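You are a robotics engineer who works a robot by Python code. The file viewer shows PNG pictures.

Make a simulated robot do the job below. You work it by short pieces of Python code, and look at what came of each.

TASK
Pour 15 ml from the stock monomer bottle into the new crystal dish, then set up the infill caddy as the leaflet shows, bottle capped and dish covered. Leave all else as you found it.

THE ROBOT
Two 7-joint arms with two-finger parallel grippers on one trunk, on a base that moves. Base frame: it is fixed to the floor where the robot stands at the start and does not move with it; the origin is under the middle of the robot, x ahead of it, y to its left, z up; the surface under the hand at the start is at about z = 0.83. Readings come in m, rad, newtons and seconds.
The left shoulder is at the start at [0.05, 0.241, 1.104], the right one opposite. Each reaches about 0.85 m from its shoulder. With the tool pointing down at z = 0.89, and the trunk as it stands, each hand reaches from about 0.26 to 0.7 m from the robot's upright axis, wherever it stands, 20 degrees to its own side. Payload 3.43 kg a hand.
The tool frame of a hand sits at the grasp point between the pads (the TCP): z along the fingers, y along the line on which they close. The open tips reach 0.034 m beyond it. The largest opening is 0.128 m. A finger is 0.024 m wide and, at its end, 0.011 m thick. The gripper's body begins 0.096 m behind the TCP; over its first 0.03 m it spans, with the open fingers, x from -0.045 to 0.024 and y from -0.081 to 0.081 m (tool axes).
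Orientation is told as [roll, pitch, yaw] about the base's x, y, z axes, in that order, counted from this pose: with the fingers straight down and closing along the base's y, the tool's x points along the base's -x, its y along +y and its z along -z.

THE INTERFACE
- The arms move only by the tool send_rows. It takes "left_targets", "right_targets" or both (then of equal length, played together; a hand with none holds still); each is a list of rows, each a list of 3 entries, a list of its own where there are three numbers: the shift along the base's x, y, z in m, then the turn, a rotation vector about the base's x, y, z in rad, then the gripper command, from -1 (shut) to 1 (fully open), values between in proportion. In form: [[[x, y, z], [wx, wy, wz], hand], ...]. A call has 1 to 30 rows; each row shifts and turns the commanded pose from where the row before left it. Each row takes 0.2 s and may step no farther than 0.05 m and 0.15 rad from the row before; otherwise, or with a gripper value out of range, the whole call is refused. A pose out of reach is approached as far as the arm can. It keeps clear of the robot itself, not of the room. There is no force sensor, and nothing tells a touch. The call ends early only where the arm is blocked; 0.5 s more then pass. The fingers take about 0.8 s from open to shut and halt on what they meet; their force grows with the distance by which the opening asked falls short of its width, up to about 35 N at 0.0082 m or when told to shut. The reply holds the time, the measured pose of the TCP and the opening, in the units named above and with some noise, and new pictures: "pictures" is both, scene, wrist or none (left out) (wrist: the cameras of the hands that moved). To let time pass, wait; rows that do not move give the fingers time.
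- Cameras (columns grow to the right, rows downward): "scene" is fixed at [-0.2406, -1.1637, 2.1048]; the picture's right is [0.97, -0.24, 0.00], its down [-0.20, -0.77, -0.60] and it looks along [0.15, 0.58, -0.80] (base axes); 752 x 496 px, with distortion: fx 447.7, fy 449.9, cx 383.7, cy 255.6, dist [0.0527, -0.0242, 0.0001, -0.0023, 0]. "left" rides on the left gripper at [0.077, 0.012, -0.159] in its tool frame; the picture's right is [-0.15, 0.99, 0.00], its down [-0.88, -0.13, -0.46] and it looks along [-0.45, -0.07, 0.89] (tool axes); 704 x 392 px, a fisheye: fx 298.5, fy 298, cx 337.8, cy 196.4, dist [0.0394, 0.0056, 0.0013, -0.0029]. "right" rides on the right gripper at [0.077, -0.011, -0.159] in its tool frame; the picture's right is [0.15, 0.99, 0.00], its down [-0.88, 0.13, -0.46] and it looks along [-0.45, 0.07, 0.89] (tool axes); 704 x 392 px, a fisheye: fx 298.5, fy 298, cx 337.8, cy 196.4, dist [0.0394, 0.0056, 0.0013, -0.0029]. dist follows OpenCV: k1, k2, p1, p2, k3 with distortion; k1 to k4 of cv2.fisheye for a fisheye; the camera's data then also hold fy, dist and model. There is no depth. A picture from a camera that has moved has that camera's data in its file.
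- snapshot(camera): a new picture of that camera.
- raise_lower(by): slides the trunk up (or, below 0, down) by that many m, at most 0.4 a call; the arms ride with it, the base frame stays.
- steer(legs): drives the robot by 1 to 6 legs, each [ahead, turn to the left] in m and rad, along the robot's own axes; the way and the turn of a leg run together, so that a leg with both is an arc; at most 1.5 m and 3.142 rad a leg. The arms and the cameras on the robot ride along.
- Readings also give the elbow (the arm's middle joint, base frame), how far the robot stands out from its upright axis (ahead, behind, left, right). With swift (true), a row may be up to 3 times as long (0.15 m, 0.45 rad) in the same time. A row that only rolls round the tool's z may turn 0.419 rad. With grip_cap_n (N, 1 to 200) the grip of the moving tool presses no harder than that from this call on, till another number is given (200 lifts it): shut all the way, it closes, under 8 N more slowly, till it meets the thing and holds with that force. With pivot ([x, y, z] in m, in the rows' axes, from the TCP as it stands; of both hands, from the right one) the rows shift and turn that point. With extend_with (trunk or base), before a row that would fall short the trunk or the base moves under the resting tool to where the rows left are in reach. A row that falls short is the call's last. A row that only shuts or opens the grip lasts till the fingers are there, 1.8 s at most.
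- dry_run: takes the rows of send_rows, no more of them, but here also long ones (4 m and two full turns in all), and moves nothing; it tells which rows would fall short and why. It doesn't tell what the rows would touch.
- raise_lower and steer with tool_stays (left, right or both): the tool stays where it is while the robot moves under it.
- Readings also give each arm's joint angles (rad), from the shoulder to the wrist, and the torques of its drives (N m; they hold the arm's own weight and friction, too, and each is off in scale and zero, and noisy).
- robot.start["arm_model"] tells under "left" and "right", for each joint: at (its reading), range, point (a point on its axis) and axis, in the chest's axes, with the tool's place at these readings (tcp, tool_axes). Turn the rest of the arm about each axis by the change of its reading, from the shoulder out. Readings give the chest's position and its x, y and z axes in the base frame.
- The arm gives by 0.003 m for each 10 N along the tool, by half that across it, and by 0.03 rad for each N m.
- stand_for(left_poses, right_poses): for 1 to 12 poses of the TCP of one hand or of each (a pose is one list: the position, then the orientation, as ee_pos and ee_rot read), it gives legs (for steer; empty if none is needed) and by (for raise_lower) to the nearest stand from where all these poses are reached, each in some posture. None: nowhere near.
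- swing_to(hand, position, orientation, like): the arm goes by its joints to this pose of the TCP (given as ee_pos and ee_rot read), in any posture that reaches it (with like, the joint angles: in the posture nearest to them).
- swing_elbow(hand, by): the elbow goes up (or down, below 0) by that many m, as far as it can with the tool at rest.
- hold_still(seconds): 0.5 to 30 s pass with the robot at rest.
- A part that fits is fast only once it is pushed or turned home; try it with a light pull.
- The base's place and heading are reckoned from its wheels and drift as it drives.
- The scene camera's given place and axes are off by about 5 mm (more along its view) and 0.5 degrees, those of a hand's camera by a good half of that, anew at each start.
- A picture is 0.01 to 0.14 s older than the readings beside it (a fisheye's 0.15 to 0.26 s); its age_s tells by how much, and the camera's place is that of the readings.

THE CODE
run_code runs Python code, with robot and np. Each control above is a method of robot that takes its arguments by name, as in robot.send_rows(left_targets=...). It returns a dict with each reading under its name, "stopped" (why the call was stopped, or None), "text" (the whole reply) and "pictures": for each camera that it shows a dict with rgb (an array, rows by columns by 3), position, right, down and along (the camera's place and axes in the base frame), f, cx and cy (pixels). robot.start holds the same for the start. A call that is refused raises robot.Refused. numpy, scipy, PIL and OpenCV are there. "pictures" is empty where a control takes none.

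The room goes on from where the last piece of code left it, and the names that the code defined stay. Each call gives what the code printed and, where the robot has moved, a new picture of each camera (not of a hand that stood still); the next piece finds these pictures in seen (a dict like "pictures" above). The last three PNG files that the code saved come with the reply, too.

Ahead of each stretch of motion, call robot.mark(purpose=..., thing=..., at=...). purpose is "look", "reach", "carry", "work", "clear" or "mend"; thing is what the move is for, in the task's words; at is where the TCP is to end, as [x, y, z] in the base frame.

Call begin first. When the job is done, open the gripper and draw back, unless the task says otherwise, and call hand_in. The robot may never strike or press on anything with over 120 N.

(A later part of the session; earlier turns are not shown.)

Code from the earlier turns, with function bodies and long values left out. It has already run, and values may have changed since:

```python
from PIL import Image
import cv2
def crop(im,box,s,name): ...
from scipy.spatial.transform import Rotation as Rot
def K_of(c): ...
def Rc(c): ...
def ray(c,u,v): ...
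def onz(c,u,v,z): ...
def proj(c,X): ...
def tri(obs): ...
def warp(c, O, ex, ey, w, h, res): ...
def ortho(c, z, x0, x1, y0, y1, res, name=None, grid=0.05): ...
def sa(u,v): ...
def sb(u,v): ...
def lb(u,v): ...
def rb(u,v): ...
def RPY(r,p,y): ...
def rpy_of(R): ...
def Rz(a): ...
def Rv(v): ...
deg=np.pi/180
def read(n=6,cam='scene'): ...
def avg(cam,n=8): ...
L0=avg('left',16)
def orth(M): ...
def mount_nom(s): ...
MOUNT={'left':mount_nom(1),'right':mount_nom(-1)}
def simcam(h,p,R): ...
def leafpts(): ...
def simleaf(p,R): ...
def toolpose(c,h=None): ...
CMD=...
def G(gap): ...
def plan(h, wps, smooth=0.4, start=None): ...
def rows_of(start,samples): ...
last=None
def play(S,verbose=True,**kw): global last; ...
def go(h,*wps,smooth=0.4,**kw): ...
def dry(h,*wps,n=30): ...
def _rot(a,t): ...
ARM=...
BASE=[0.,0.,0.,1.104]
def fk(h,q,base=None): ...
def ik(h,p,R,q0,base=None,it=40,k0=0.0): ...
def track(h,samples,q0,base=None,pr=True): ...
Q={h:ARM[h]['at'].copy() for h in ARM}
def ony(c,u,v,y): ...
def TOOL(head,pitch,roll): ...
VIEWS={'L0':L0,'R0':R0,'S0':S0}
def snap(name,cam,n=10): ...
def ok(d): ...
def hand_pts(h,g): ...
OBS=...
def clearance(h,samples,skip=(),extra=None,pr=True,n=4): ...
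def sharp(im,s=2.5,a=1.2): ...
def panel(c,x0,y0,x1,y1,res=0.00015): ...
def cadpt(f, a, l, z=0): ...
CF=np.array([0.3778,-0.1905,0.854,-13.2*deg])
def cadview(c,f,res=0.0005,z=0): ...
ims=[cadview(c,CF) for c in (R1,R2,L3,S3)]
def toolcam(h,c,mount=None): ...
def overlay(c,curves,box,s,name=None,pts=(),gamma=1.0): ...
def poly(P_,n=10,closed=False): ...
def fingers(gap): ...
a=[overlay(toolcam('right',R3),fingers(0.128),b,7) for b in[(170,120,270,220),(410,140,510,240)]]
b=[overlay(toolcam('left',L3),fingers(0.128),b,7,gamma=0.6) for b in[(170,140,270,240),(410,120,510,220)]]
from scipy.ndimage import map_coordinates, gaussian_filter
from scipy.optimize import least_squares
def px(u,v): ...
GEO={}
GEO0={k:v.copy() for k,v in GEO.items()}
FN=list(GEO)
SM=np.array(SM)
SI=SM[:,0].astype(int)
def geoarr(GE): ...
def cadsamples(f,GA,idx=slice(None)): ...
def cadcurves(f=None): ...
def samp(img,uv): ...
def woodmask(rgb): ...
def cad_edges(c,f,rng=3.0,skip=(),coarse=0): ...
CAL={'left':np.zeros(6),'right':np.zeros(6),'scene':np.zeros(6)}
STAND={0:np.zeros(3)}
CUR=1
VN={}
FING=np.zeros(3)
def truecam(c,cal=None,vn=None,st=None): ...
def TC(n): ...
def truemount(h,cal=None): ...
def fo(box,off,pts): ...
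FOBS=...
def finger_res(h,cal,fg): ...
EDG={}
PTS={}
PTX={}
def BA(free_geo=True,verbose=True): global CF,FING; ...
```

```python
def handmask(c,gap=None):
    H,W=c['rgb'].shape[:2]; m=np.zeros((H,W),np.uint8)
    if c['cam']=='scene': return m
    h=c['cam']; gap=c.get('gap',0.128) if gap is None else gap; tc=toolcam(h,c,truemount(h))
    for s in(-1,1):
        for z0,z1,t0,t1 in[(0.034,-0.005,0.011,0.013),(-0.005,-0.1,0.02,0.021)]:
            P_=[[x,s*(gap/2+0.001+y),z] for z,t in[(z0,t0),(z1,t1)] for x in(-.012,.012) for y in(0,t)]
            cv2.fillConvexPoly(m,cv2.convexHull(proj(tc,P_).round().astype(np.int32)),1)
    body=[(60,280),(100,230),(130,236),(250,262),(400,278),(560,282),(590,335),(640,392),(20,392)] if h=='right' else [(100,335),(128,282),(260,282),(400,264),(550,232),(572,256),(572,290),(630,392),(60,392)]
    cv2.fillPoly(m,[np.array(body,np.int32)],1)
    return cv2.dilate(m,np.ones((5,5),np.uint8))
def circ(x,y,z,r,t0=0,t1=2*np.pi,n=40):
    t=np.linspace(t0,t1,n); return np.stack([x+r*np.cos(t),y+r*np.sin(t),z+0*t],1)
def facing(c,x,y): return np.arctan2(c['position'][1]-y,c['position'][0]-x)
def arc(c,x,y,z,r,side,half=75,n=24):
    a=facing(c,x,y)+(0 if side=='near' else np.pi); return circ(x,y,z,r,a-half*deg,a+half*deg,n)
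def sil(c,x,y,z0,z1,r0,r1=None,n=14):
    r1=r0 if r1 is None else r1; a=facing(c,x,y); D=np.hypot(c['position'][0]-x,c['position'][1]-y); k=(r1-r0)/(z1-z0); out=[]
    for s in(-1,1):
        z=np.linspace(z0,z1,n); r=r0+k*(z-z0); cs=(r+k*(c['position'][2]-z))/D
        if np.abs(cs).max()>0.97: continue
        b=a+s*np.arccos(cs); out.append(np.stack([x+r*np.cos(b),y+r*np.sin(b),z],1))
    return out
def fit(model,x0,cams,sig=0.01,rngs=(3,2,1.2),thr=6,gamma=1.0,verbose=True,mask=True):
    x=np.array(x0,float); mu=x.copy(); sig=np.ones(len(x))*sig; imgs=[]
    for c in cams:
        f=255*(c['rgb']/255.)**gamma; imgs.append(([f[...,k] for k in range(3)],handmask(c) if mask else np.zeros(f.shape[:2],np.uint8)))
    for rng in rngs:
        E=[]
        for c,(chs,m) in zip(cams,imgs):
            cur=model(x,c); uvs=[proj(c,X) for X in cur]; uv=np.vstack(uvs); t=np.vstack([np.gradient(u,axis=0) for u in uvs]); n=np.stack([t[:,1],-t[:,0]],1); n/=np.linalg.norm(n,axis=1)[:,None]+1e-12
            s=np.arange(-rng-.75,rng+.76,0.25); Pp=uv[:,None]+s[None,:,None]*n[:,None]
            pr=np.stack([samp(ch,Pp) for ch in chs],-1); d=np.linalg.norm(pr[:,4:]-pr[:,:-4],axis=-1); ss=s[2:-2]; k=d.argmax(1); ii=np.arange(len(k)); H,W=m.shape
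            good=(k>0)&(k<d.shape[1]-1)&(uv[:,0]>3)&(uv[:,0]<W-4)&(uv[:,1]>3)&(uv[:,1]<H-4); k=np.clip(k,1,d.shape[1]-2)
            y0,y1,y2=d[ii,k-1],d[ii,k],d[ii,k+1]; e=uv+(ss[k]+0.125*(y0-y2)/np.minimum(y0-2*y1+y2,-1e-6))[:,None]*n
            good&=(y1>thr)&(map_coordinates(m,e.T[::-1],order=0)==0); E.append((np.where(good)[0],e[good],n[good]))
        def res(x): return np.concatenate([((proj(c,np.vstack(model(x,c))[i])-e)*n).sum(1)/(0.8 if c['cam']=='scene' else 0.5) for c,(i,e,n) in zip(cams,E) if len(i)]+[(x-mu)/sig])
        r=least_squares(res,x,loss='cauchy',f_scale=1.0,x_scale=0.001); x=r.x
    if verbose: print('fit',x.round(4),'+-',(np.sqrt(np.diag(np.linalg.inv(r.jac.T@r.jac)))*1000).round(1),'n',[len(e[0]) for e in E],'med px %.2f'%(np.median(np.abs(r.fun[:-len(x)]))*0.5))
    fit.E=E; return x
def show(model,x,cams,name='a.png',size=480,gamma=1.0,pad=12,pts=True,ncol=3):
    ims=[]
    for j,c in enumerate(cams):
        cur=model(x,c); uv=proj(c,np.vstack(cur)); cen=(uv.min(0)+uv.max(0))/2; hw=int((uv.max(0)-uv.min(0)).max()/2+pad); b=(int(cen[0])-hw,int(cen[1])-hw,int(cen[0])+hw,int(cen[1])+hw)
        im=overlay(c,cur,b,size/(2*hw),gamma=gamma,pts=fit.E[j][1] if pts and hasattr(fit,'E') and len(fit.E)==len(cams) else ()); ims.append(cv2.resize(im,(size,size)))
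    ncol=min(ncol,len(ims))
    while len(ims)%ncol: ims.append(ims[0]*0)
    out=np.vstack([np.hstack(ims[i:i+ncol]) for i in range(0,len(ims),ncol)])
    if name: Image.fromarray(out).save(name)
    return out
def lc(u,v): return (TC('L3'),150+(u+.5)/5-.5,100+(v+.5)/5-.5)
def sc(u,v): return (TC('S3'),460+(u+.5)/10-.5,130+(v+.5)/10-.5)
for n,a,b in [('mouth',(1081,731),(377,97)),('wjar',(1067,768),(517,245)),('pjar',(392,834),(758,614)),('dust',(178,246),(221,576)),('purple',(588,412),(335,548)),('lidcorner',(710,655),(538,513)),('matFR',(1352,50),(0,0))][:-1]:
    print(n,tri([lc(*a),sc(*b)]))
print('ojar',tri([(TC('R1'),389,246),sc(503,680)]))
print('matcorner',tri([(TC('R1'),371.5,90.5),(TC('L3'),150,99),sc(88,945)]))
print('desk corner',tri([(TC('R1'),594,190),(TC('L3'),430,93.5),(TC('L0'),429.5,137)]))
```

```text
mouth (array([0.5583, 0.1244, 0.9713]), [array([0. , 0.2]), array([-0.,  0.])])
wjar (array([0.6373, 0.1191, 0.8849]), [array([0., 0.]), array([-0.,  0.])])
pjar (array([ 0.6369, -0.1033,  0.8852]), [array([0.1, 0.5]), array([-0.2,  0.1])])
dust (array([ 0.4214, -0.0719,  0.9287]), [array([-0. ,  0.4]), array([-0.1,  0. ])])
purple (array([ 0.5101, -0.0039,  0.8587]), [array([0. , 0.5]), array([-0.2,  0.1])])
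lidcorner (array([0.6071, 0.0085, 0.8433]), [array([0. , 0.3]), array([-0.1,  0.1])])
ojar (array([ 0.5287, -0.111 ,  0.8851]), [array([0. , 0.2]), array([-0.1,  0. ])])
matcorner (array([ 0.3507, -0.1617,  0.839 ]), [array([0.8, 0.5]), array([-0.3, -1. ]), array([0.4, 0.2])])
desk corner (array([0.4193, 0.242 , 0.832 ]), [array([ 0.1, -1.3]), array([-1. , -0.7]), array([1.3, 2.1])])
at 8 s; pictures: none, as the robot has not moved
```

```python
cams=[TC(n) for n in('L0','L3','S3')]
def m_bottle(x,c): return sil(c,x[0],x[1],0.845,0.925,x[2])+[arc(c,x[0],x[1],x[3],x[2]-0.001,'near',60),circ(x[0],x[1],x[4],x[5])]
xb=fit(m_bottle,[0.556,0.123,0.027,0.836,0.9713,0.0095],cams,gamma=0.6); i1=show(m_bottle,xb,cams,None,gamma=0.6)
def m_jar(x,c): return [circ(x[0],x[1],x[2],x[3])]+sil(c,x[0],x[1],0.842,0.868,x[4])+[arc(c,x[0],x[1],x[5],x[4]-0.001,'near',60)]
cams=[TC(n) for n in('R1','L3','S3')]
xo=fit(m_jar,[0.5287,-0.111,0.885,0.019,0.025,0.836],cams); i2=show(m_jar,xo,cams,None)
Image.fromarray(np.vstack([i1,i2])).save('a.png')
def box(x,y,z0,z1,hw,hl,yaw):
    P_=np.array([[-1,-1],[1,-1],[1,1],[-1,1]])*[hw,hl]@Rz(yaw)[:2,:2].T+[x,y]
    return [poly([[*p,z] for p in P_],closed=True) for z in(z0,z1)]+[poly([[*p,z0],[*p,z1]]) for p in P_]
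cams=[TC(n) for n in('L0','L3','S3')]
show(lambda x,c:box(*x),[0.517,-0.014,0.836,0.876,0.034,0.034,0.0],cams,'b.png',size=500,pts=False);
```

```text
fit [0.5567 0.124  0.0287 0.8409 0.9737 0.0103] +- [0.5 0.1 0.1 0.8 0.7 0.2] n [52, 92, 91] med px 0.20
fit [ 0.5276 -0.1116  0.8862  0.0213  0.0265  0.8384] +- [0.4 0.2 0.6 0.1 0.3 0.6] n [84, 20, 89] med px 0.15
at 8 s; pictures: a.png, b.png
```

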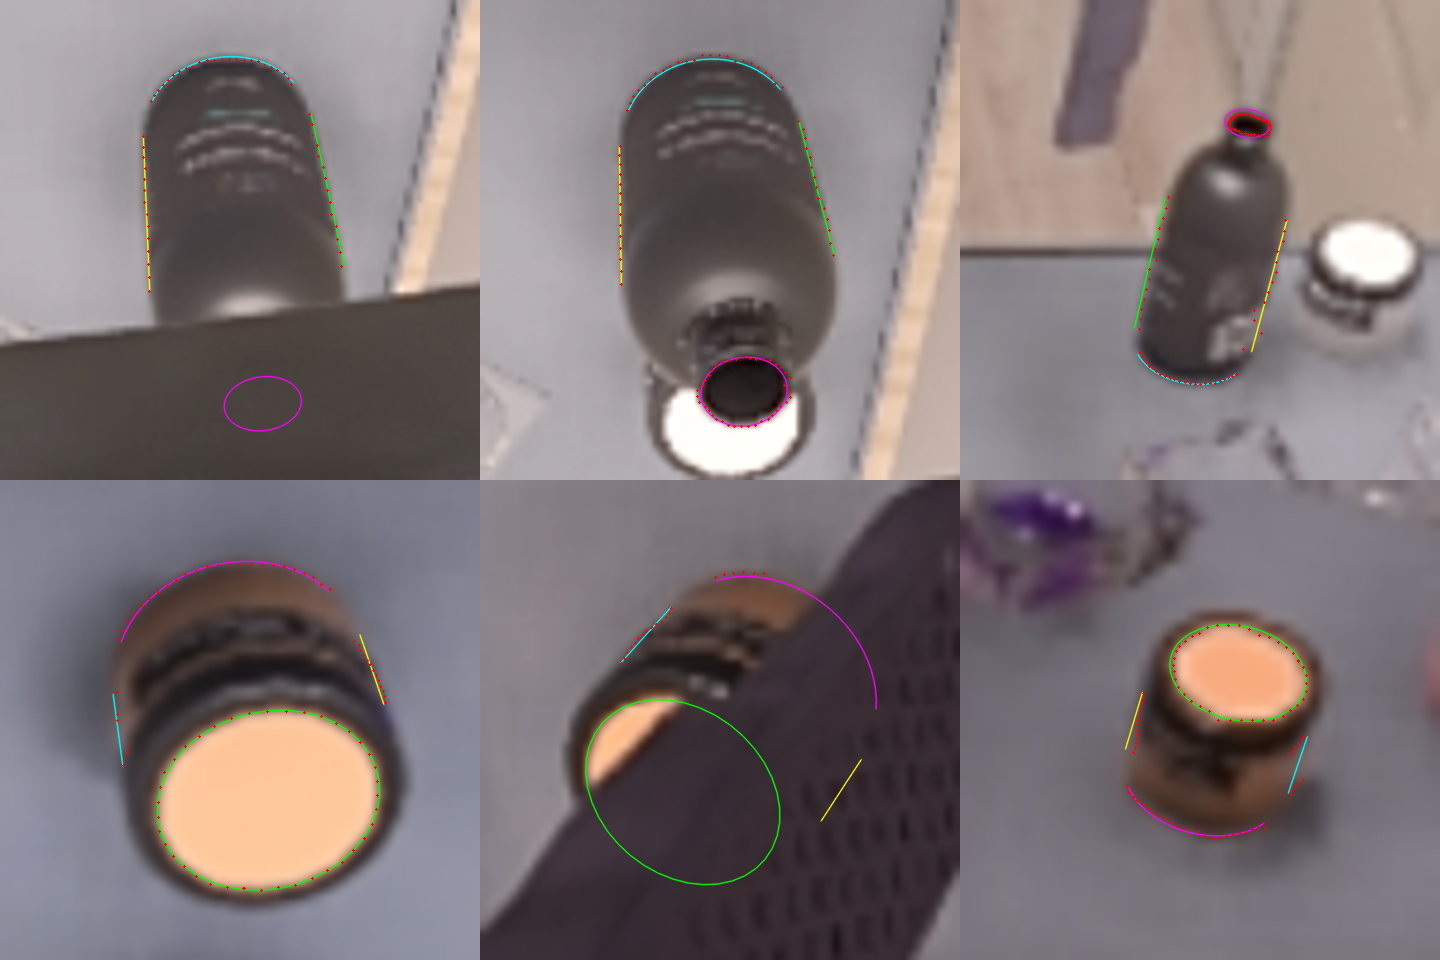

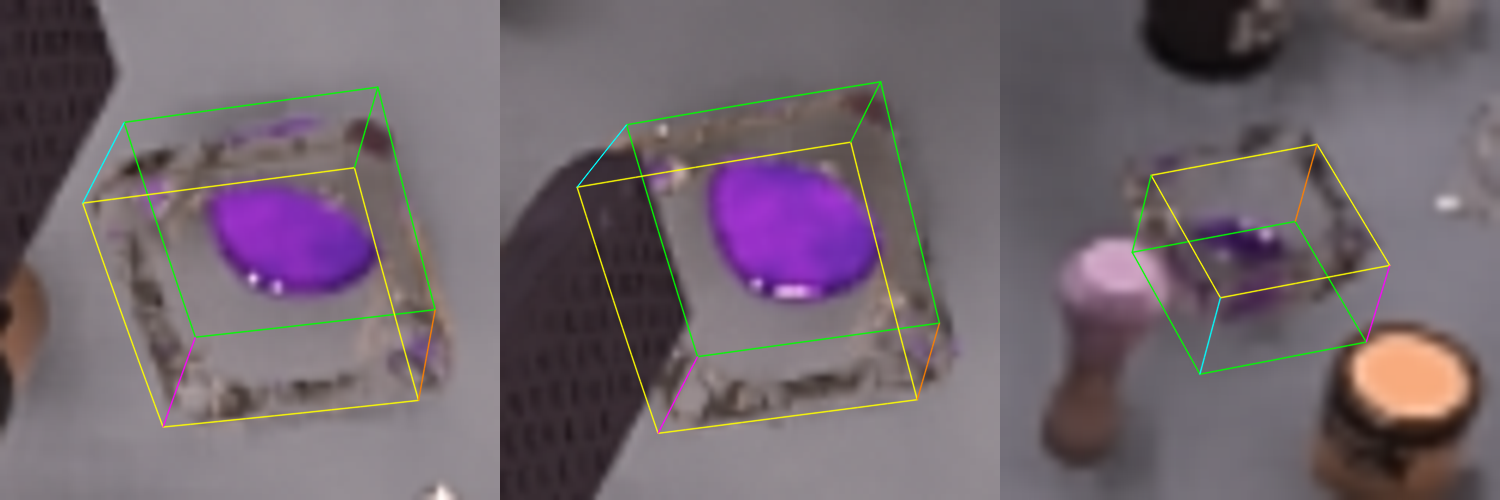

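```python
def hole(n,z=0): return cadpt(CF,GEO[n][0],GEO[n][1],z)
print({n:hole(n).round(4) for n in GEO})
OBS.update(bottle=(0.557,0.124,0.029,0.974),wjar=(0.637,0.119,0.027,0.887),dish=(0.508,-0.006,0.046,0.89),lid=(0.65,0.005,0.047,0.865),ojar=(0.528,-0.111,0.027,0.887),pjar=(0.637,-0.103,0.027,0.887),dust=(0.421,-0.072,0.018,0.93))
Q['right']=np.array(last['right_joint angles'])
def allik(h,p,R,n=60,base=None):
    rs=np.random.RandomState(0); m=ARM[h]; out=[]
    for i in range(n):
        q,e=ik(h,p,R,rs.uniform(m['rng'][:,0],m['rng'][:,1]),base,it=80,k0=0.1)
        if e<1e-3: out.append(q)
    return out
def margin(h,q): m=ARM[h]; return np.minimum(q-m['rng'][:,0],m['rng'][:,1]-q).min()
GP=62; HG=0.062; BH=0.137
def pourpose(lip,head,tilt,spin=0,gp=None):
    # lip: lowest point of the mouth's rim; bottle frame -> tool
    gp=gp or GP; Rb=Rz(head*deg)@Rv([0,tilt*deg,0]); R=Rb@Rz(spin*deg)@TOOL(0,gp,180)
    return np.array(lip)-Rb@np.array([0.0105,0,BH-HG]),R
pg=np.array([0.557,0.124,0.836+HG]); Rg=TOOL(-18,GP,180)
qs=[q for q in allik('left',pg,Rg) if fk('left',q)[2][3][1]>0.3 and margin('left',q)>0.15]
for q in qs[:14]: print(q.round(2),fk('left',q)[2][3].round(2))
```

```text
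{'H1': array([ 0.5694, -0.2748,  0.8573]), 'H2': array([ 0.5522, -0.3479,  0.8573]), 'H3': array([ 0.5362, -0.415 ,  0.8573]), 'H4': array([ 0.5199, -0.4821,  0.8573]), 'H5': array([ 0.5062, -0.5394,  0.8573]), 's1': array([ 0.5065, -0.2454,  0.8573]), 's2': array([ 0.4957, -0.2912,  0.8573]), 's3': array([ 0.4848, -0.337 ,  0.8573]), 's4': array([ 0.4741, -0.3826,  0.8573]), 's5': array([ 0.463 , -0.4283,  0.8573]), 's6': array([ 0.452 , -0.474 ,  0.8573]), 's7': array([ 0.441 , -0.5197,  0.8573]), 'b1': array([ 0.3866, -0.4594,  0.8573]), 'b2': array([ 0.3766, -0.5013,  0.8573]), 'sq': array([ 0.4296, -0.2486,  0.8573]), 'buf': array([ 0.4087, -0.3671,  0.8573]), 'slot': array([ 0.348 , -0.3935,  0.8573])}
at 8 s; pictures: none, as the robot has not moved
```

```python
for hd in (-18,-30):
    qs=allik('left',pg,TOOL(hd,GP,180),40)
    qs.sort(key=lambda q:fk('left',q)[2][3][2])
    print(hd)
    for q in qs[::2]: print(q.round(2),fk('left',q)[2][3].round(2),round(margin('left',q),2))
```

```text
-18
[-0.01 -0.25 -0.11  2.39  0.05 -1.37  2.82] [0.14 0.16 0.8 ] 0.12
[ 0.32  0.62 -0.61  2.39  0.15 -1.26 -2.49] [0.22 0.41 0.86] 0.12
[ 1.1   0.96 -1.48  2.39  0.14 -1.17 -1.8 ] [0.3  0.48 1.02] 0.12
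-30
[ 0.12  0.36 -0.23  2.35 -2.66  1.24  0.04] [0.18 0.35 0.82] 0.16
[ 0.59  0.98 -0.88  2.35  0.39 -0.91 -2.34] [0.24 0.49 0.96] 0.16
at 8 s; pictures: none, as the robot has not moved
```

```python
S=TC('S3')
def m_cap(x,c): return [arc(c,x[0],x[1],0.832+x[3],x[2],'far',85),arc(c,x[0],x[1],0.832,x[2],'near',85)]
pc=onz(*sc(995,605),0.84); xc=fit(m_cap,[pc[0],pc[1],0.013,0.016],[S],sig=[.005,.005,.003,.003],rngs=(1.5,1)); show(m_cap,xc,[S],'a.png')
OBS['cap']=(xc[0],xc[1],0.014,0.85)
Rcap=TOOL(14,15,180); zc=Rcap[:,2]
tipc=np.array([xc[0],xc[1],0.845]); pcap=tipc-0.026*zc
wps=[dict(p=[0.50,-0.60,1.01],R=TOOL(-8,55,180)),dict(p=[0.58,-0.30,1.0],R=TOOL(8,28,180)),dict(p=pcap-0.07*zc+[0,0,0.005],R=Rcap,g=G(0.06))]
s=plan('right',wps,0.6); clearance('right',s); q,_,_=track('right',s,Q['right']); track('right',plan('right',[dict(p=pcap)],start=s[-1]),q)
dry('right',*wps,dict(p=pcap));
```

```text
fit [ 0.7629 -0.0837  0.0139  0.0166] +- [1.1 1.2 0.9 2.1] n [48] med px 0.04
right clear: pjar 0.042@16, cap 0.063@20, lid 0.063@20, black 0.065@2
right err 0.1360 margin 0.05 minelbz 1.11 q [-0.94  2.52  0.91  1.65 -1.25  0.85  0.61] elbow [ 0.34 -0.41  1.25]
right err 0.1687 margin 0.05 minelbz 1.25 q [-0.94  2.52  0.77  1.7  -1.28  0.68  0.63] elbow [ 0.34 -0.41  1.25]
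22 right hand would fall short: row 17, 18, 19, 20, 21 (row 17: joint 1, 2 at its end (1 is at the shoulder); short by 0.022 m and 0.017 rad; another posture of the arm reaches the last pose; with extend_with the robot looks for a place from which the rows are in reach)
at 8 s; pictures: scene, a.png
```

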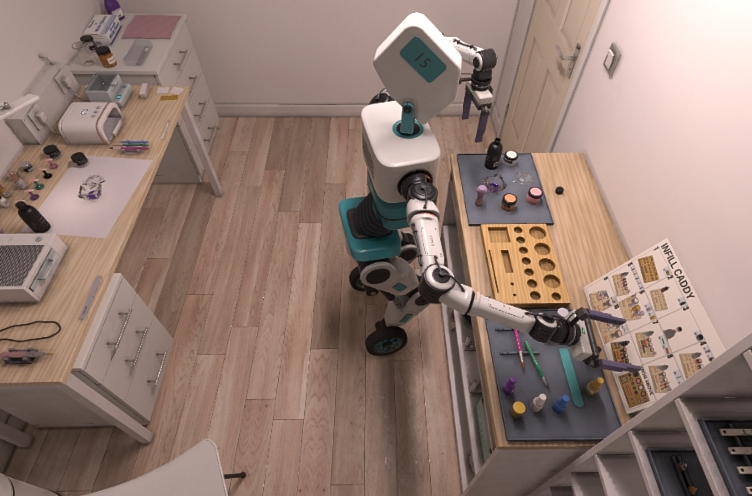

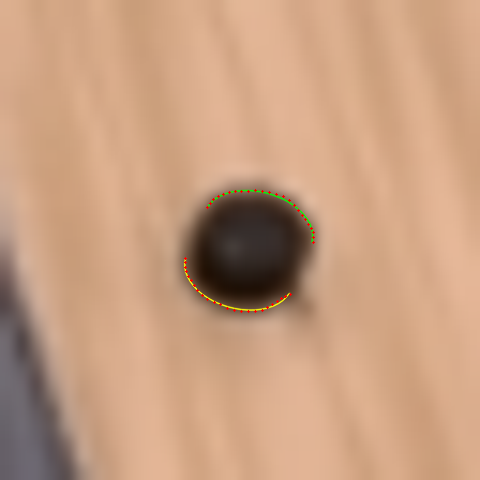

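```python
Rcap=TOOL(14,18,180); zc=Rcap[:,2]; pcap=tipc-0.026*zc; ppre=pcap-0.07*zc
qs=[q for q in allik('right',ppre,Rcap,60) if q[1]<1.5 and q[5]>0]
qs.sort(key=lambda q:fk('right',q)[2][3][2])
for q in qs: print(q.round(2),fk('right',q)[2][3].round(2),round(margin('right',q),2))
print(fk('right',Q['right'])[0],last['right_ee_pos'])
```

```text
[ 1.32  0.06 -0.72  0.95 -2.44  1.73  0.31] [ 0.43 -0.25  1.04] 0.28
[ 1.37  0.11 -0.87  0.95 -2.29  1.67  0.36] [ 0.43 -0.26  1.06] 0.33
[ 1.87  0.18 -2.01  0.95 -1.25  1.17  0.46] [ 0.42 -0.28  1.19] 0.56
[ 0.5282 -0.7783  0.9806] [0.5276, -0.7785, 0.9823]
at 8 s; pictures: none, as the robot has not moved
```

```python
def jpath(h,qs,g0,g1,vmax=0.2,wmax=0.62,smooth=0.6):
    # smooth path through joint waypoints, as tool samples
    from scipy.interpolate import PchipInterpolator
    qs=np.array(qs); u=np.linspace(0,1,len(qs)); f=PchipInterpolator(u,qs); uu=np.linspace(0,1,60); F=[fk(h,f(x)) for x in uu]
    dp=CMD[h][0]-F[0][0]; dR=Rot.from_matrix(CMD[h][1]@F[0][1].T).as_rotvec()
    wps=[dict(p=F[i][0]+dp*(1-uu[i]),R=Rv(dR*(1-uu[i]))@F[i][1],g=g0+(g1-g0)*uu[i],v=vmax,w=wmax) for i in range(1,60)]
    return wps
qe=np.array([1.75,0.2,-1.8,0.95,-1.45,1.27,0.45]); qe,e=ik('right',ppre,Rcap,qe); print(qe,e)
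for pm,Rm,qm in [([0.53,-0.52,1.0],TOOL(-5,40,180),[1.58,1.2,-1.7,1.7,-1.2,1.0,0.0]),([0.56,-0.52,1.0],TOOL(-5,35,180),[1.58,1.2,-1.7,1.5,-1.2,1.0,0.0])]:
    qm,e=ik('right',np.array(pm),Rm,qm); print(qm,e,fk('right',qm)[2][3])
    wps=jpath('right',[Q['right'],qm,qe],1,G(0.06)); wps[-1].update(p=ppre,R=Rcap); s=plan('right',wps,0.6); clearance('right',s); track('right',s,Q['right'])
    dry('right',*wps)
```

```text
[ 1.776   0.213  -1.791   0.9467 -1.4504  1.2678  0.4858] 3.825720003415032e-06
[ 1.8831  1.7246 -1.5917  1.9401 -1.7225  1.1899  0.3207] 5.302630683498635e-06 [ 0.094  -0.5506  1.0951]
right clear: leaflet 0.052@4, lid 0.058@25, cap 0.058@24, desk 0.067@25
right err 0.0000 margin 0.36 minelbz 1.04 q [ 1.52  0.2  -1.23  0.95 -1.95  1.52  0.45] elbow [ 0.43 -0.28  1.1 ]
25 every row is in reach
[ 1.9169  1.5705 -1.6321  1.7835 -1.6915  1.2654  0.3095] 1.945226197228219e-06 [ 0.1395 -0.5513  1.1097]
right clear: leaflet 0.051@4, lid 0.058@25, cap 0.058@25, desk 0.067@25
right err 0.0000 margin 0.40 minelbz 1.06 q [ 1.55  0.21 -1.29  0.95 -1.9   1.5   0.46] elbow [ 0.43 -0.29  1.1 ]
25 every row is in reach
at 8 s; pictures: scene
```

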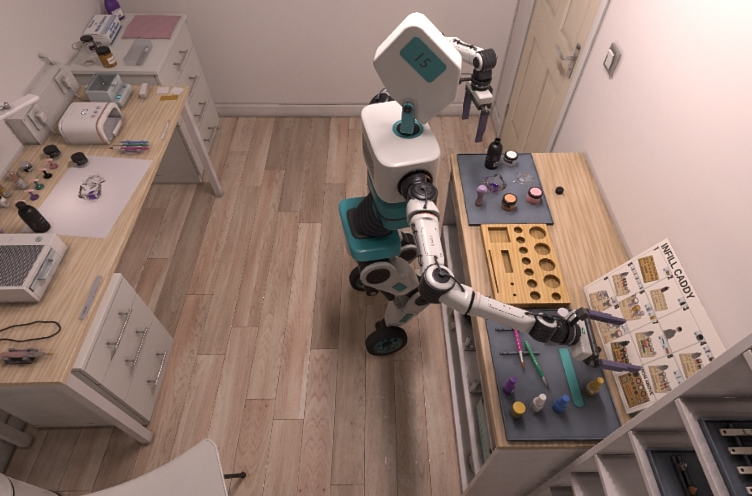

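```python
def snap(name,cam,n=10):
    c=avg(cam,n); c['stand']=CUR if cam!='scene' else -1; c['base']=list(BASE)
    if cam!='scene': c['gap']=last[cam+'_finger_gap']
    VIEWS[name]=c; globals()[name]=c; return c
_play=play
def play(S,**kw):
    r=_play(S,**kw)
    for h in Q: Q[h]=np.array(r[h+'_joint angles'])
    BASE[3]=r['chest position'][2]
    return r
def mark(purpose,thing,at): robot.mark(purpose=purpose,thing=thing,at=[round(float(x),4) for x in at])
mark('reach','bottle cap',pcap)
go('right',*wps,smooth=0.6); snap('R4','right')
cams=[TC('R4'),TC('S3')]
show(m_cap,xc,cams,'a.png',pts=False,gamma=0.6); crop(R4,(0,0,704,392),2,'b.png')
```

```text
right t 14.0 pos [ 0.7351 -0.0917  0.9384] err [ 1.0154 -0.8247  2.0986] roterr [ 0.0009 -0.0037 -0.0008] gap 0.0607 q [ 1.48  0.18 -1.14  0.94 -2.04  1.56  0.43] elb [ 0.43 -0.28  1.09]
at 14 s; pictures: scene, right, a.png, b.png
```

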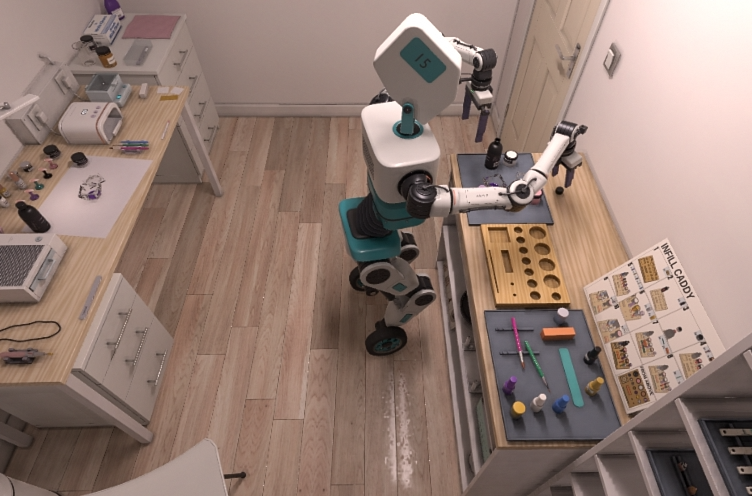

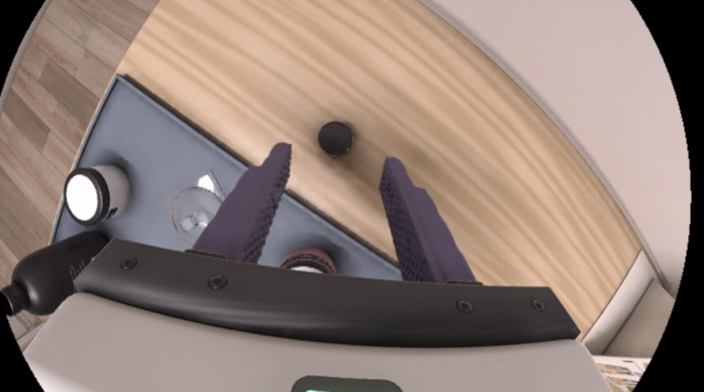

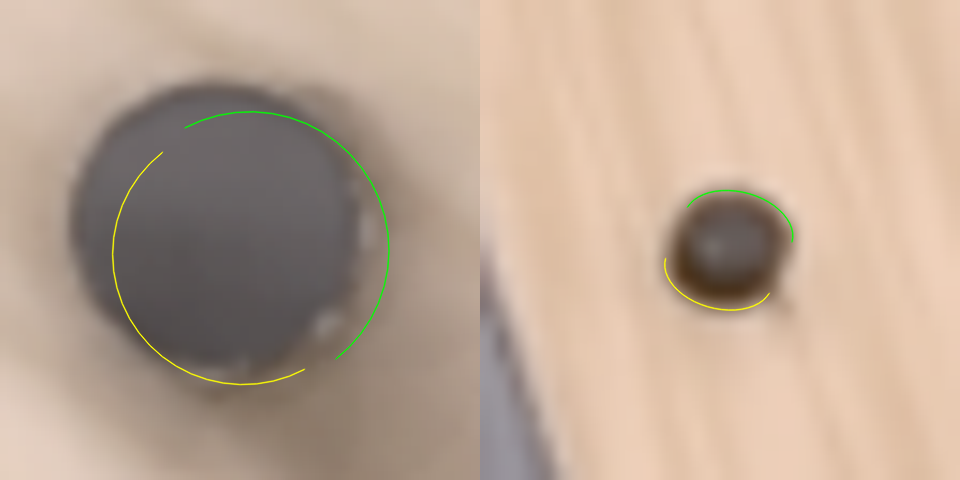

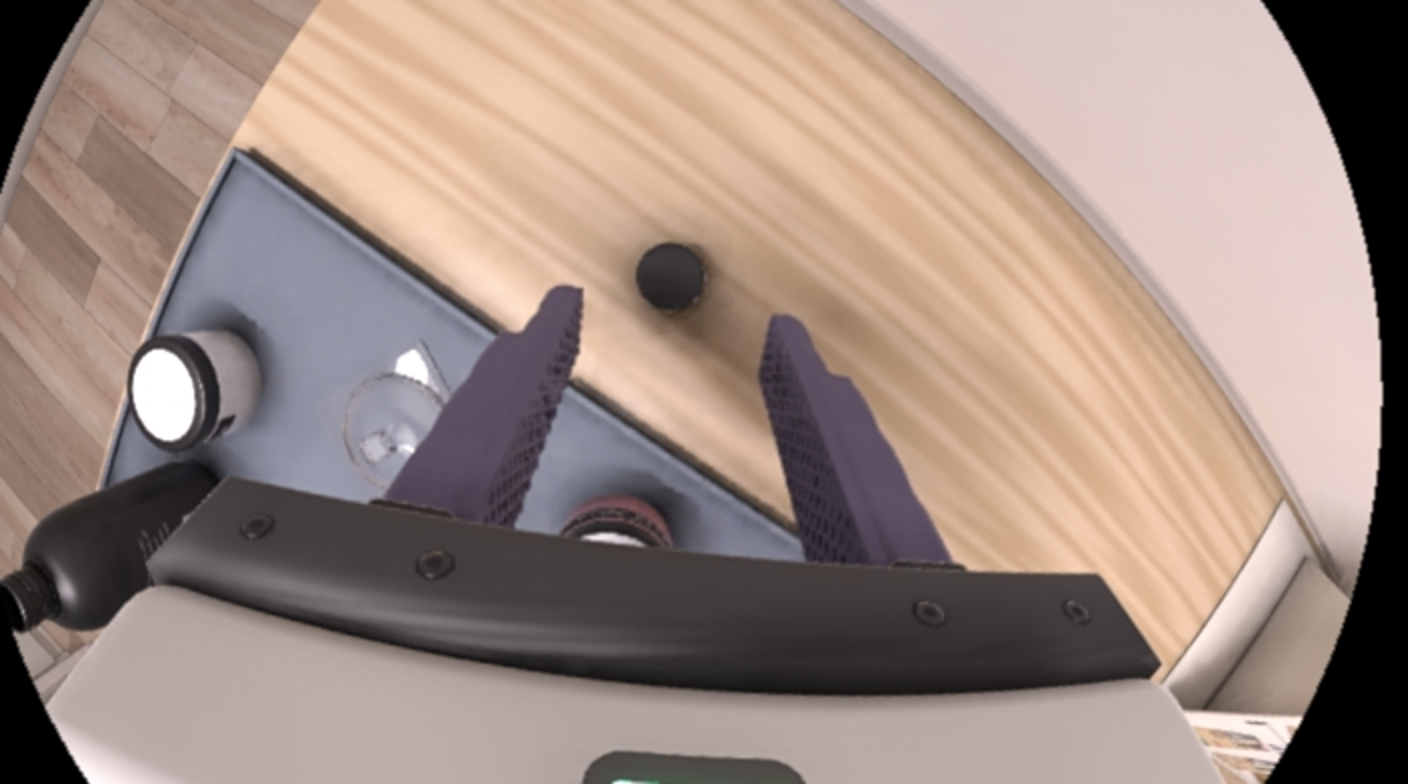

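```python
def m_top(x,c): return [circ(*x[:4])]
c4=TC('R4'); p0=onz(c4,335,138,0.849)
xc1=fit(m_top,[p0[0],p0[1],0.849,0.0138],[c4],sig=[.01,.01,.0001,.003],gamma=0.7); i1=show(m_top,xc1,[c4],None,gamma=0.6)
cams=[c4,TC('L3'),TC('S3')]
xw=fit(m_top,[0.6373,0.1191,0.8855,0.021],cams,rngs=(4,2,1.2)); i2=show(m_top,xw,cams,None)
Image.fromarray(np.hstack([i1,i2])).save('a.png')
print(tri([(c4,335,138),sc(997,595)]))
def tp(n):
    c=VIEWS[n]; p,R=toolpose(c); return p,R
print(tp('R4')[0],fk('right',Q['right'])[0],CMD['right'][0])
crop(R4,(0,150,240,330),6,'b.png')
```

```text
fit [ 0.7639 -0.0795  0.849   0.0144] +- [0.1 0.1 0.1 0.1] n [38] med px 0.12
fit [0.6356 0.1202 0.8868 0.0212] +- [0.2 0.3 0.3 0.1] n [40, 34, 40] med px 0.20
(array([ 0.7643, -0.0802,  0.8429]), [array([ 0.3, -0.2]), array([-0.1, -0. ])])
[ 0.7332 -0.0896  0.9376] [ 0.7358 -0.0917  0.9373] [ 0.7341 -0.0909  0.9363]
at 14 s; pictures: a.png, b.png
```

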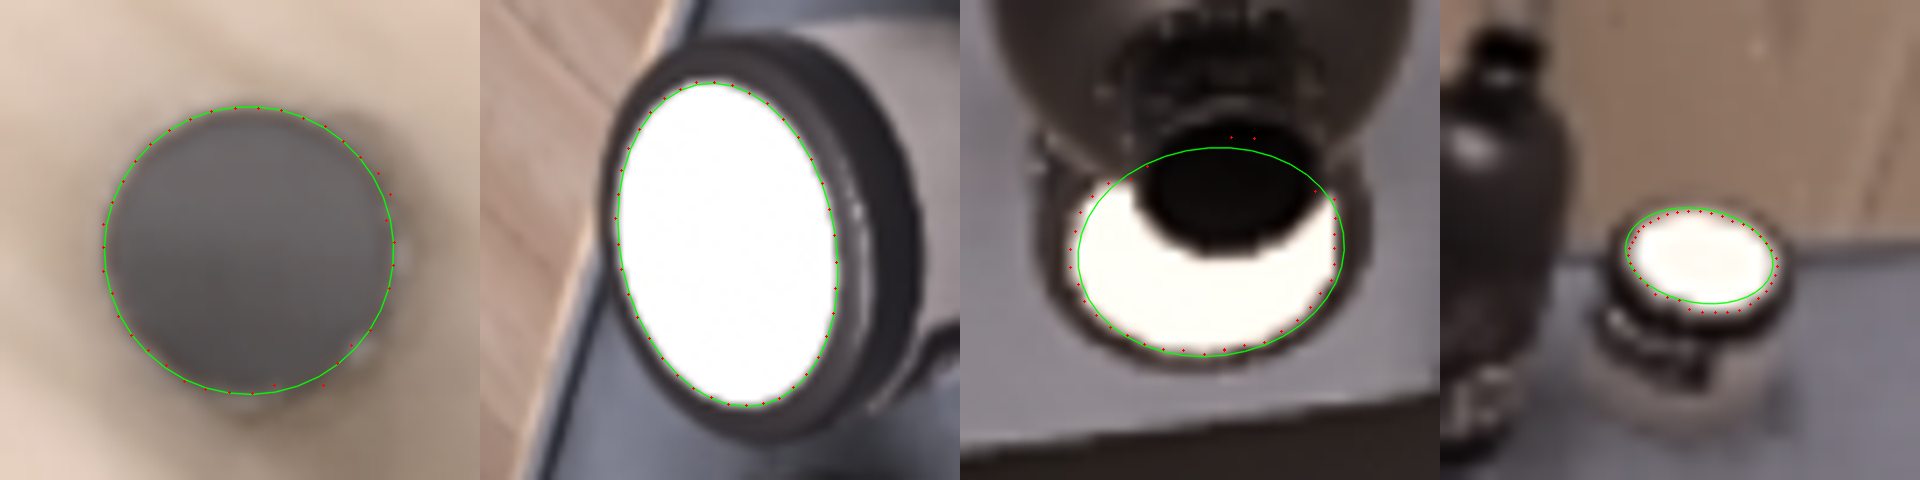

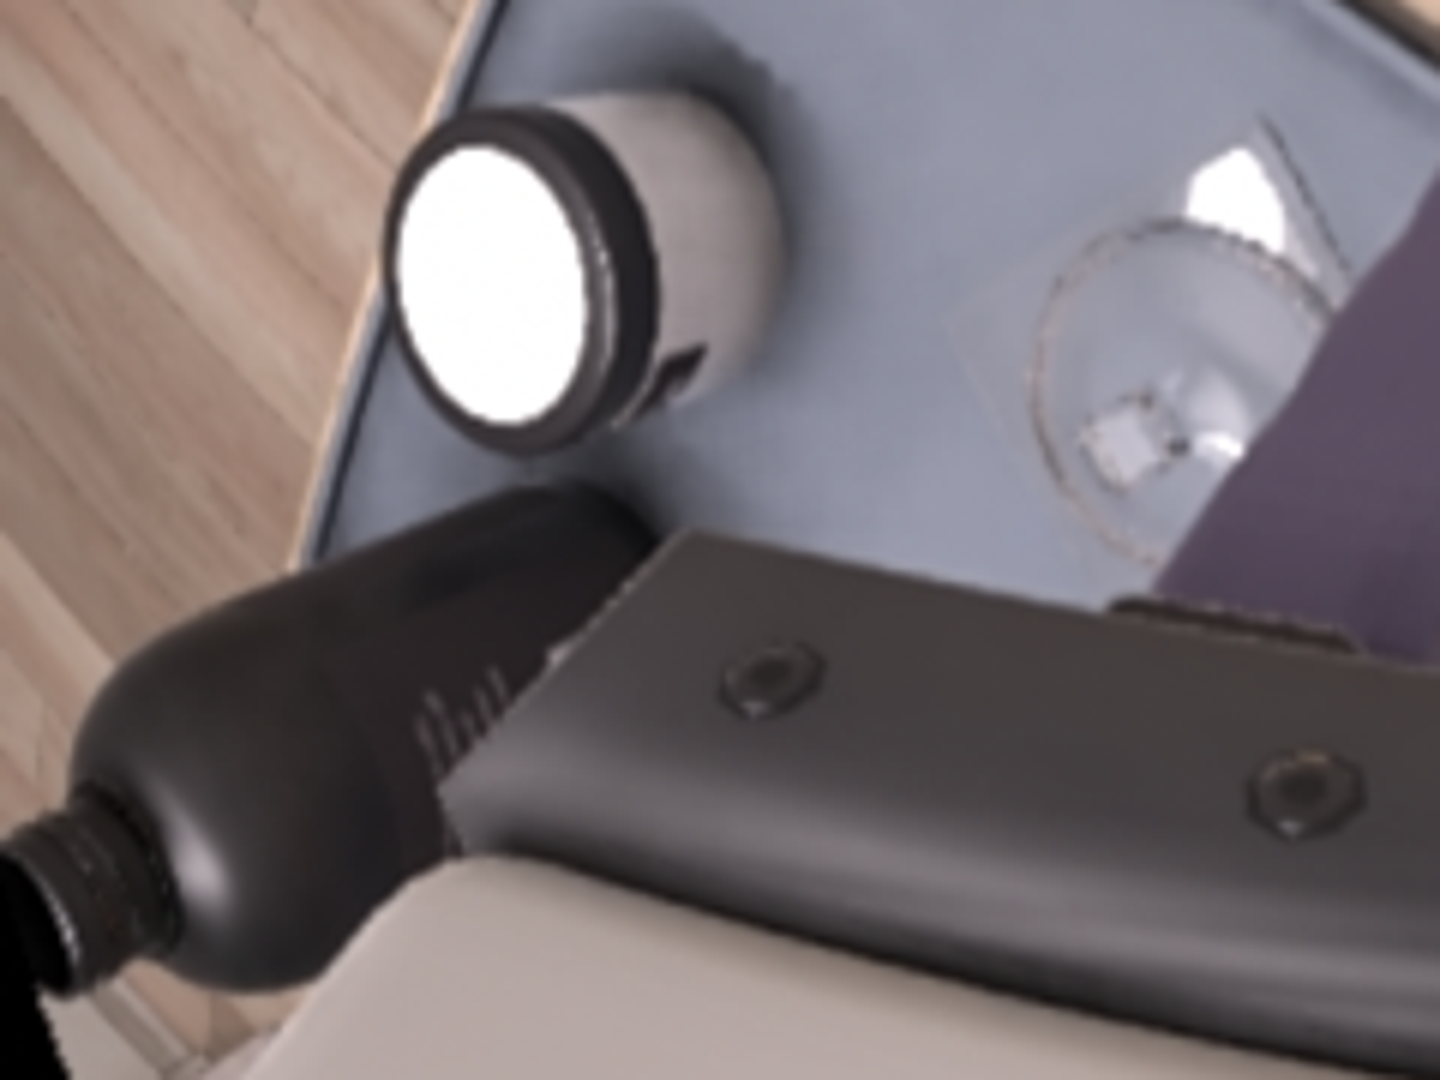

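```python
PROF=np.array([[0,0.026],[0.003,0.0285],[0.09,0.0285],[0.1,0.0268],[0.108,0.023],[0.115,0.017],[0.119,0.012],[0.137,0.0115]])
def bottle_pts():
    hs=np.linspace(0,0.137,24); a=np.linspace(0,2*np.pi,16,endpoint=False)
    return np.array([[np.interp(h_,*PROF.T)*np.cos(t),np.interp(h_,*PROF.T)*np.sin(t),h_-HG] for h_ in hs for t in a])
DISH=np.array([0.508,-0.006]); RIM=0.889
def lip_for(head,tilt,back=0.008,gapz=0.006):
    Rb=Rz(head*deg)@Rv([0,tilt*deg,0]); W=(bottle_pts()-[0.0105,0,BH-HG])@Rb.T; xy=DISH-back*np.array([np.cos(head*deg),np.sin(head*deg)])
    over=(np.abs(W[:,0]+xy[0]-DISH[0])<0.040)&(np.abs(W[:,1]+xy[1]-DISH[1])<0.040)
    return np.array([*xy,max(RIM+gapz-W[over,2].min(),0.836+0.012-W[:,2].min())])
q=np.array([1.1,0.96,-1.48,2.39,0.14,-1.17,-1.8]); PH=-25
BT=bottle_pts()@TOOL(0,GP,180)
for t in (0,20,40,50,60,70,80,90,100):
    lip=lip_for(PH,t); p,R=pourpose(lip,PH,t); print(t,lip,p); q,_,_=track('left',[[p,R,0]]*2,q); clearance('left',[[p,R,G(0.057)]],skip=['bottle'])
LP=np.vstack([hand_pts('left',G(0.057))@pourpose(lip_for(PH,t),PH,t)[1].T+pourpose(lip_for(PH,t),PH,t)[0] for t in(40,60,80,100)])
from scipy.spatial import cKDTree
ims=[]
for p,R in [([0.50,-0.20,0.925],TOOL(0,0,180)),([0.47,-0.17,0.93],Rv([15*deg,0,0])@TOOL(-10,0,180)),([0.50,-0.19,0.93],Rv([10*deg,0,0])@TOOL(0,20,180)),([0.47,-0.20,0.92],TOOL(20,10,180))]:
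    p=np.array(p); c=simcam('right',p,R); v=c['position']-[*DISH,0.865]
    print('dist',np.linalg.norm(v),'el',np.arcsin(v[2]/np.linalg.norm(v))/deg,'to left',cKDTree(LP).query(hand_pts('right',G(0.028))@R.T+p)[0].min()); clearance('right',[[p,R,G(0.028)]])
    c['rgb']=R4['rgb']//2; ims.append(overlay(c,box(*DISH,0.836,RIM,0.035,0.035,0)+cadcurves(),(0,0,704,392),1))
Image.fromarray(np.vstack([np.hstack(ims[:2]),np.hstack(ims[2:])])).save('a.png')
```

```text
0 [ 0.5007 -0.0026  1.032 ] [0.4912 0.0018 0.957 ]
left err 0.0000 margin 0.04 minelbz 1.01 q [ 1.24  0.5  -1.46  2.47  0.27 -1.6  -1.78] elbow [0.39 0.37 1.01]
left clear: dust 0.040@0, dish 0.040@0, ojar 0.064@0, desk 0.097@0
20 [ 0.5007 -0.0026  1.029 ] [0.4686 0.0124 0.9622]
left err 0.0000 margin 0.13 minelbz 1.05 q [ 1.41  0.45 -1.29  2.39  0.89 -1.7  -1.8 ] elbow [0.41 0.36 1.06]
left clear: dish 0.039@0, dust 0.040@0, ojar 0.084@0, desk 0.096@0
40 [ 0.5007 -0.0026  0.9659] [0.4498 0.0212 0.9152]
left err 0.0000 margin 0.30 minelbz 1.07 q [ 1.46  0.43 -1.36  2.21  1.22 -1.66 -1.85] elbow [0.41 0.35 1.08]
left clear: dish 0.003@0, dust 0.031@0, desk 0.046@0, ojar 0.086@0
50 [ 0.5007 -0.0026  0.9492] [0.4426 0.0245 0.9091]
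left err 0.0000 margin 0.33 minelbz 1.09 q [ 1.54  0.4  -1.42  2.09  1.42 -1.64 -1.9 ] elbow [0.42 0.34 1.1 ]
left clear: dish 0.015@0, dust 0.032@0, desk 0.040@0, ojar 0.098@0
60 [ 0.5007 -0.0026  0.9355] [0.4371 0.027  0.9071]
left err 0.0000 margin 0.34 minelbz 1.11 q [ 1.61  0.36 -1.48  1.95  1.61 -1.64 -1.98] elbow [0.42 0.33 1.12]
left clear: dish 0.025@0, dust 0.033@0, desk 0.040@0, ojar 0.109@0
70 [ 0.5007 -0.0026  0.9262] [0.4336 0.0287 0.9104]
left err 0.0000 margin 0.31 minelbz 1.12 q [ 1.66  0.3  -1.54  1.8   1.79 -1.67 -2.07] elbow [0.42 0.31 1.13]
left clear: dish 0.032@0, dust 0.033@0, desk 0.042@0, ojar 0.114@0
80 [ 0.5007 -0.0026  0.917 ] [0.4322 0.0294 0.9143]
left err 0.0000 margin 0.25 minelbz 1.14 q [ 1.7   0.23 -1.61  1.62  1.95 -1.73 -2.16] elbow [0.43 0.29 1.14]
left clear: dust 0.032@0, dish 0.036@0, desk 0.045@0, ojar 0.115@0
90 [ 0.5007 -0.0026  0.9107] [0.4328 0.0291 0.9212]
left err 0.0000 margin 0.17 minelbz 1.14 q [ 1.72  0.14 -1.69  1.43  2.1  -1.82 -2.26] elbow [0.43 0.26 1.15]
left clear: dust 0.032@0, dish 0.040@0, desk 0.053@0, ojar 0.114@0
100 [ 0.5007 -0.0026  0.9025] [0.4355 0.0278 0.9259]
left err 0.0000 margin 0.05 minelbz 1.14 q [ 1.72  0.04 -1.77  1.22  2.23 -1.94 -2.36] elbow [0.43 0.23 1.15]
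left clear: dust 0.031@0, dish 0.041@0, desk 0.059@0, ojar 0.095@0
dist 0.2933057278676979 el 48.30198055830758 to left 0.0343313363323731
right clear: ojar 0.039@0, desk 0.058@0, dust 0.098@0, pjar 0.117@0
dist 0.3033731650510468 el 45.95227032223589 to left 0.0410693664664708
right clear: ojar 0.028@0, desk 0.057@0, dust 0.058@0, dish 0.090@0
dist 0.3146778870423346 el 49.72218417992402 to left 0.047912803123214186
right clear: ojar 0.029@0, desk 0.057@0, dust 0.090@0, pjar 0.103@0
dist 0.28001006866965145 el 53.45438494219715 to left 0.04933431807995397
right clear: ojar 0.051@0, desk 0.051@0, dust 0.085@0, dish 0.121@0
at 14 s; pictures: a.png
```

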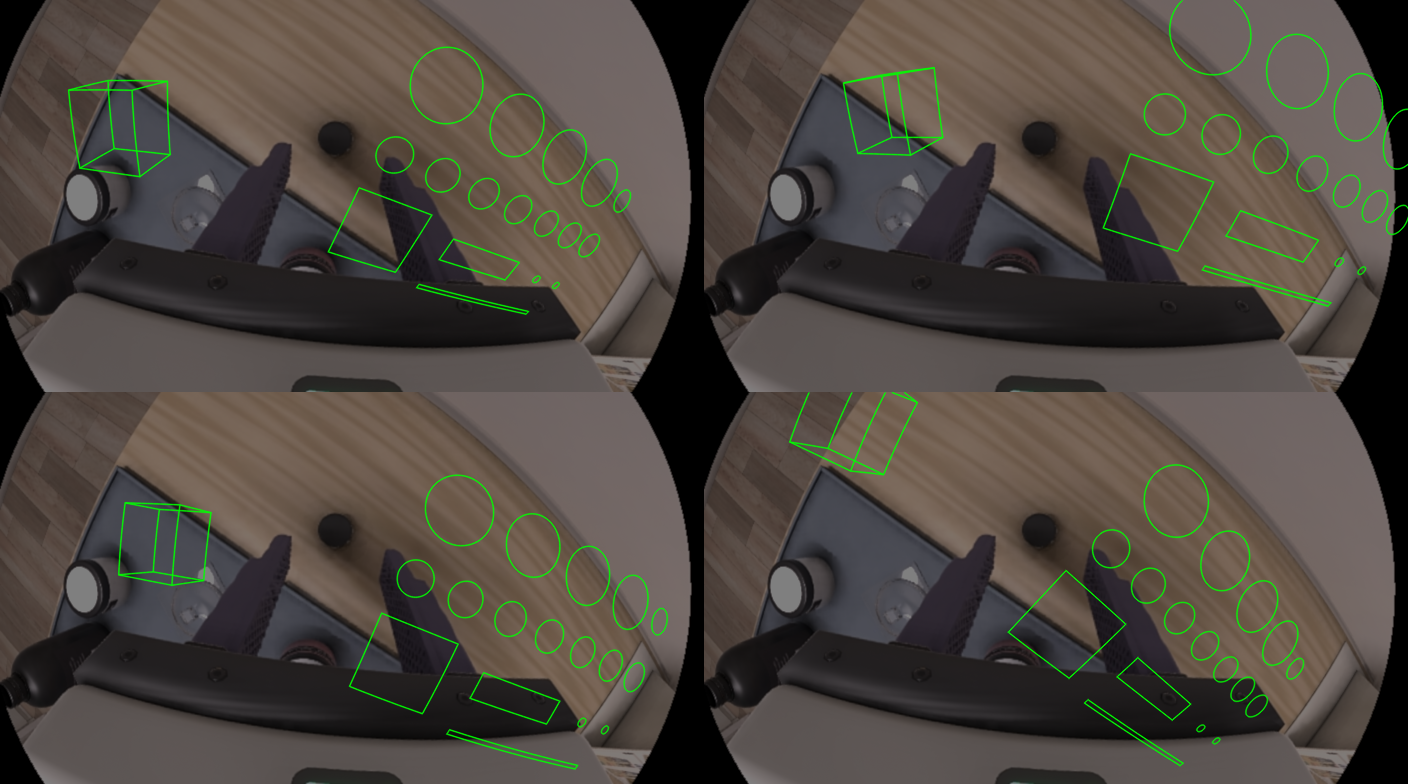

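```python
capc=np.array([0.764,-0.0798,0.845]); pcap=capc+zc*((0.845-0.8397)/-zc[2])-0.034*zc
print(pcap,pcap+0.034*zc); clearance('right',[[pcap,Rcap,G(0.05)]],skip=['cap'])
if ok(dry('right',dict(p=pcap,g=G(0.045)))):
    mark('reach','bottle cap',pcap)
    go('right',dict(p=pcap,g=G(0.045),v=0.08))
    def grip(h,g,n=1,**kw):
        return play({h:[[CMD[h][0],CMD[h][1],g]]*n},**kw)
    grip('right',-1); snap('R5','right'); crop(R5,(260,110,420,230),8,'a.png')
```

```text
[ 0.7555 -0.0819  0.872 ] [ 0.7657 -0.0794  0.8397]
right clear: desk 0.003@0, lid 0.048@0, pjar 0.066@0, dish 0.127@0
4 every row is in reach
right t 15.7 pos [ 0.7557 -0.0824  0.8731] err [ 0.2236 -0.4748  1.0641] roterr [ 0.0006  0.0055 -0.0011] gap 0.0453 q [ 1.42  0.09 -1.18  0.74 -2.06  1.42  0.35] elb [ 0.43 -0.25  1.07]
right t 16.7 pos [ 0.7555 -0.0827  0.8732] err [ 0.0236 -0.7748  1.1641] roterr [-0.0008  0.0031 -0.0018] gap 0.0284 q [ 1.42  0.09 -1.18  0.74 -2.06  1.42  0.35] elb [ 0.43 -0.25  1.07]
at 17 s; pictures: scene, right, a.png
```

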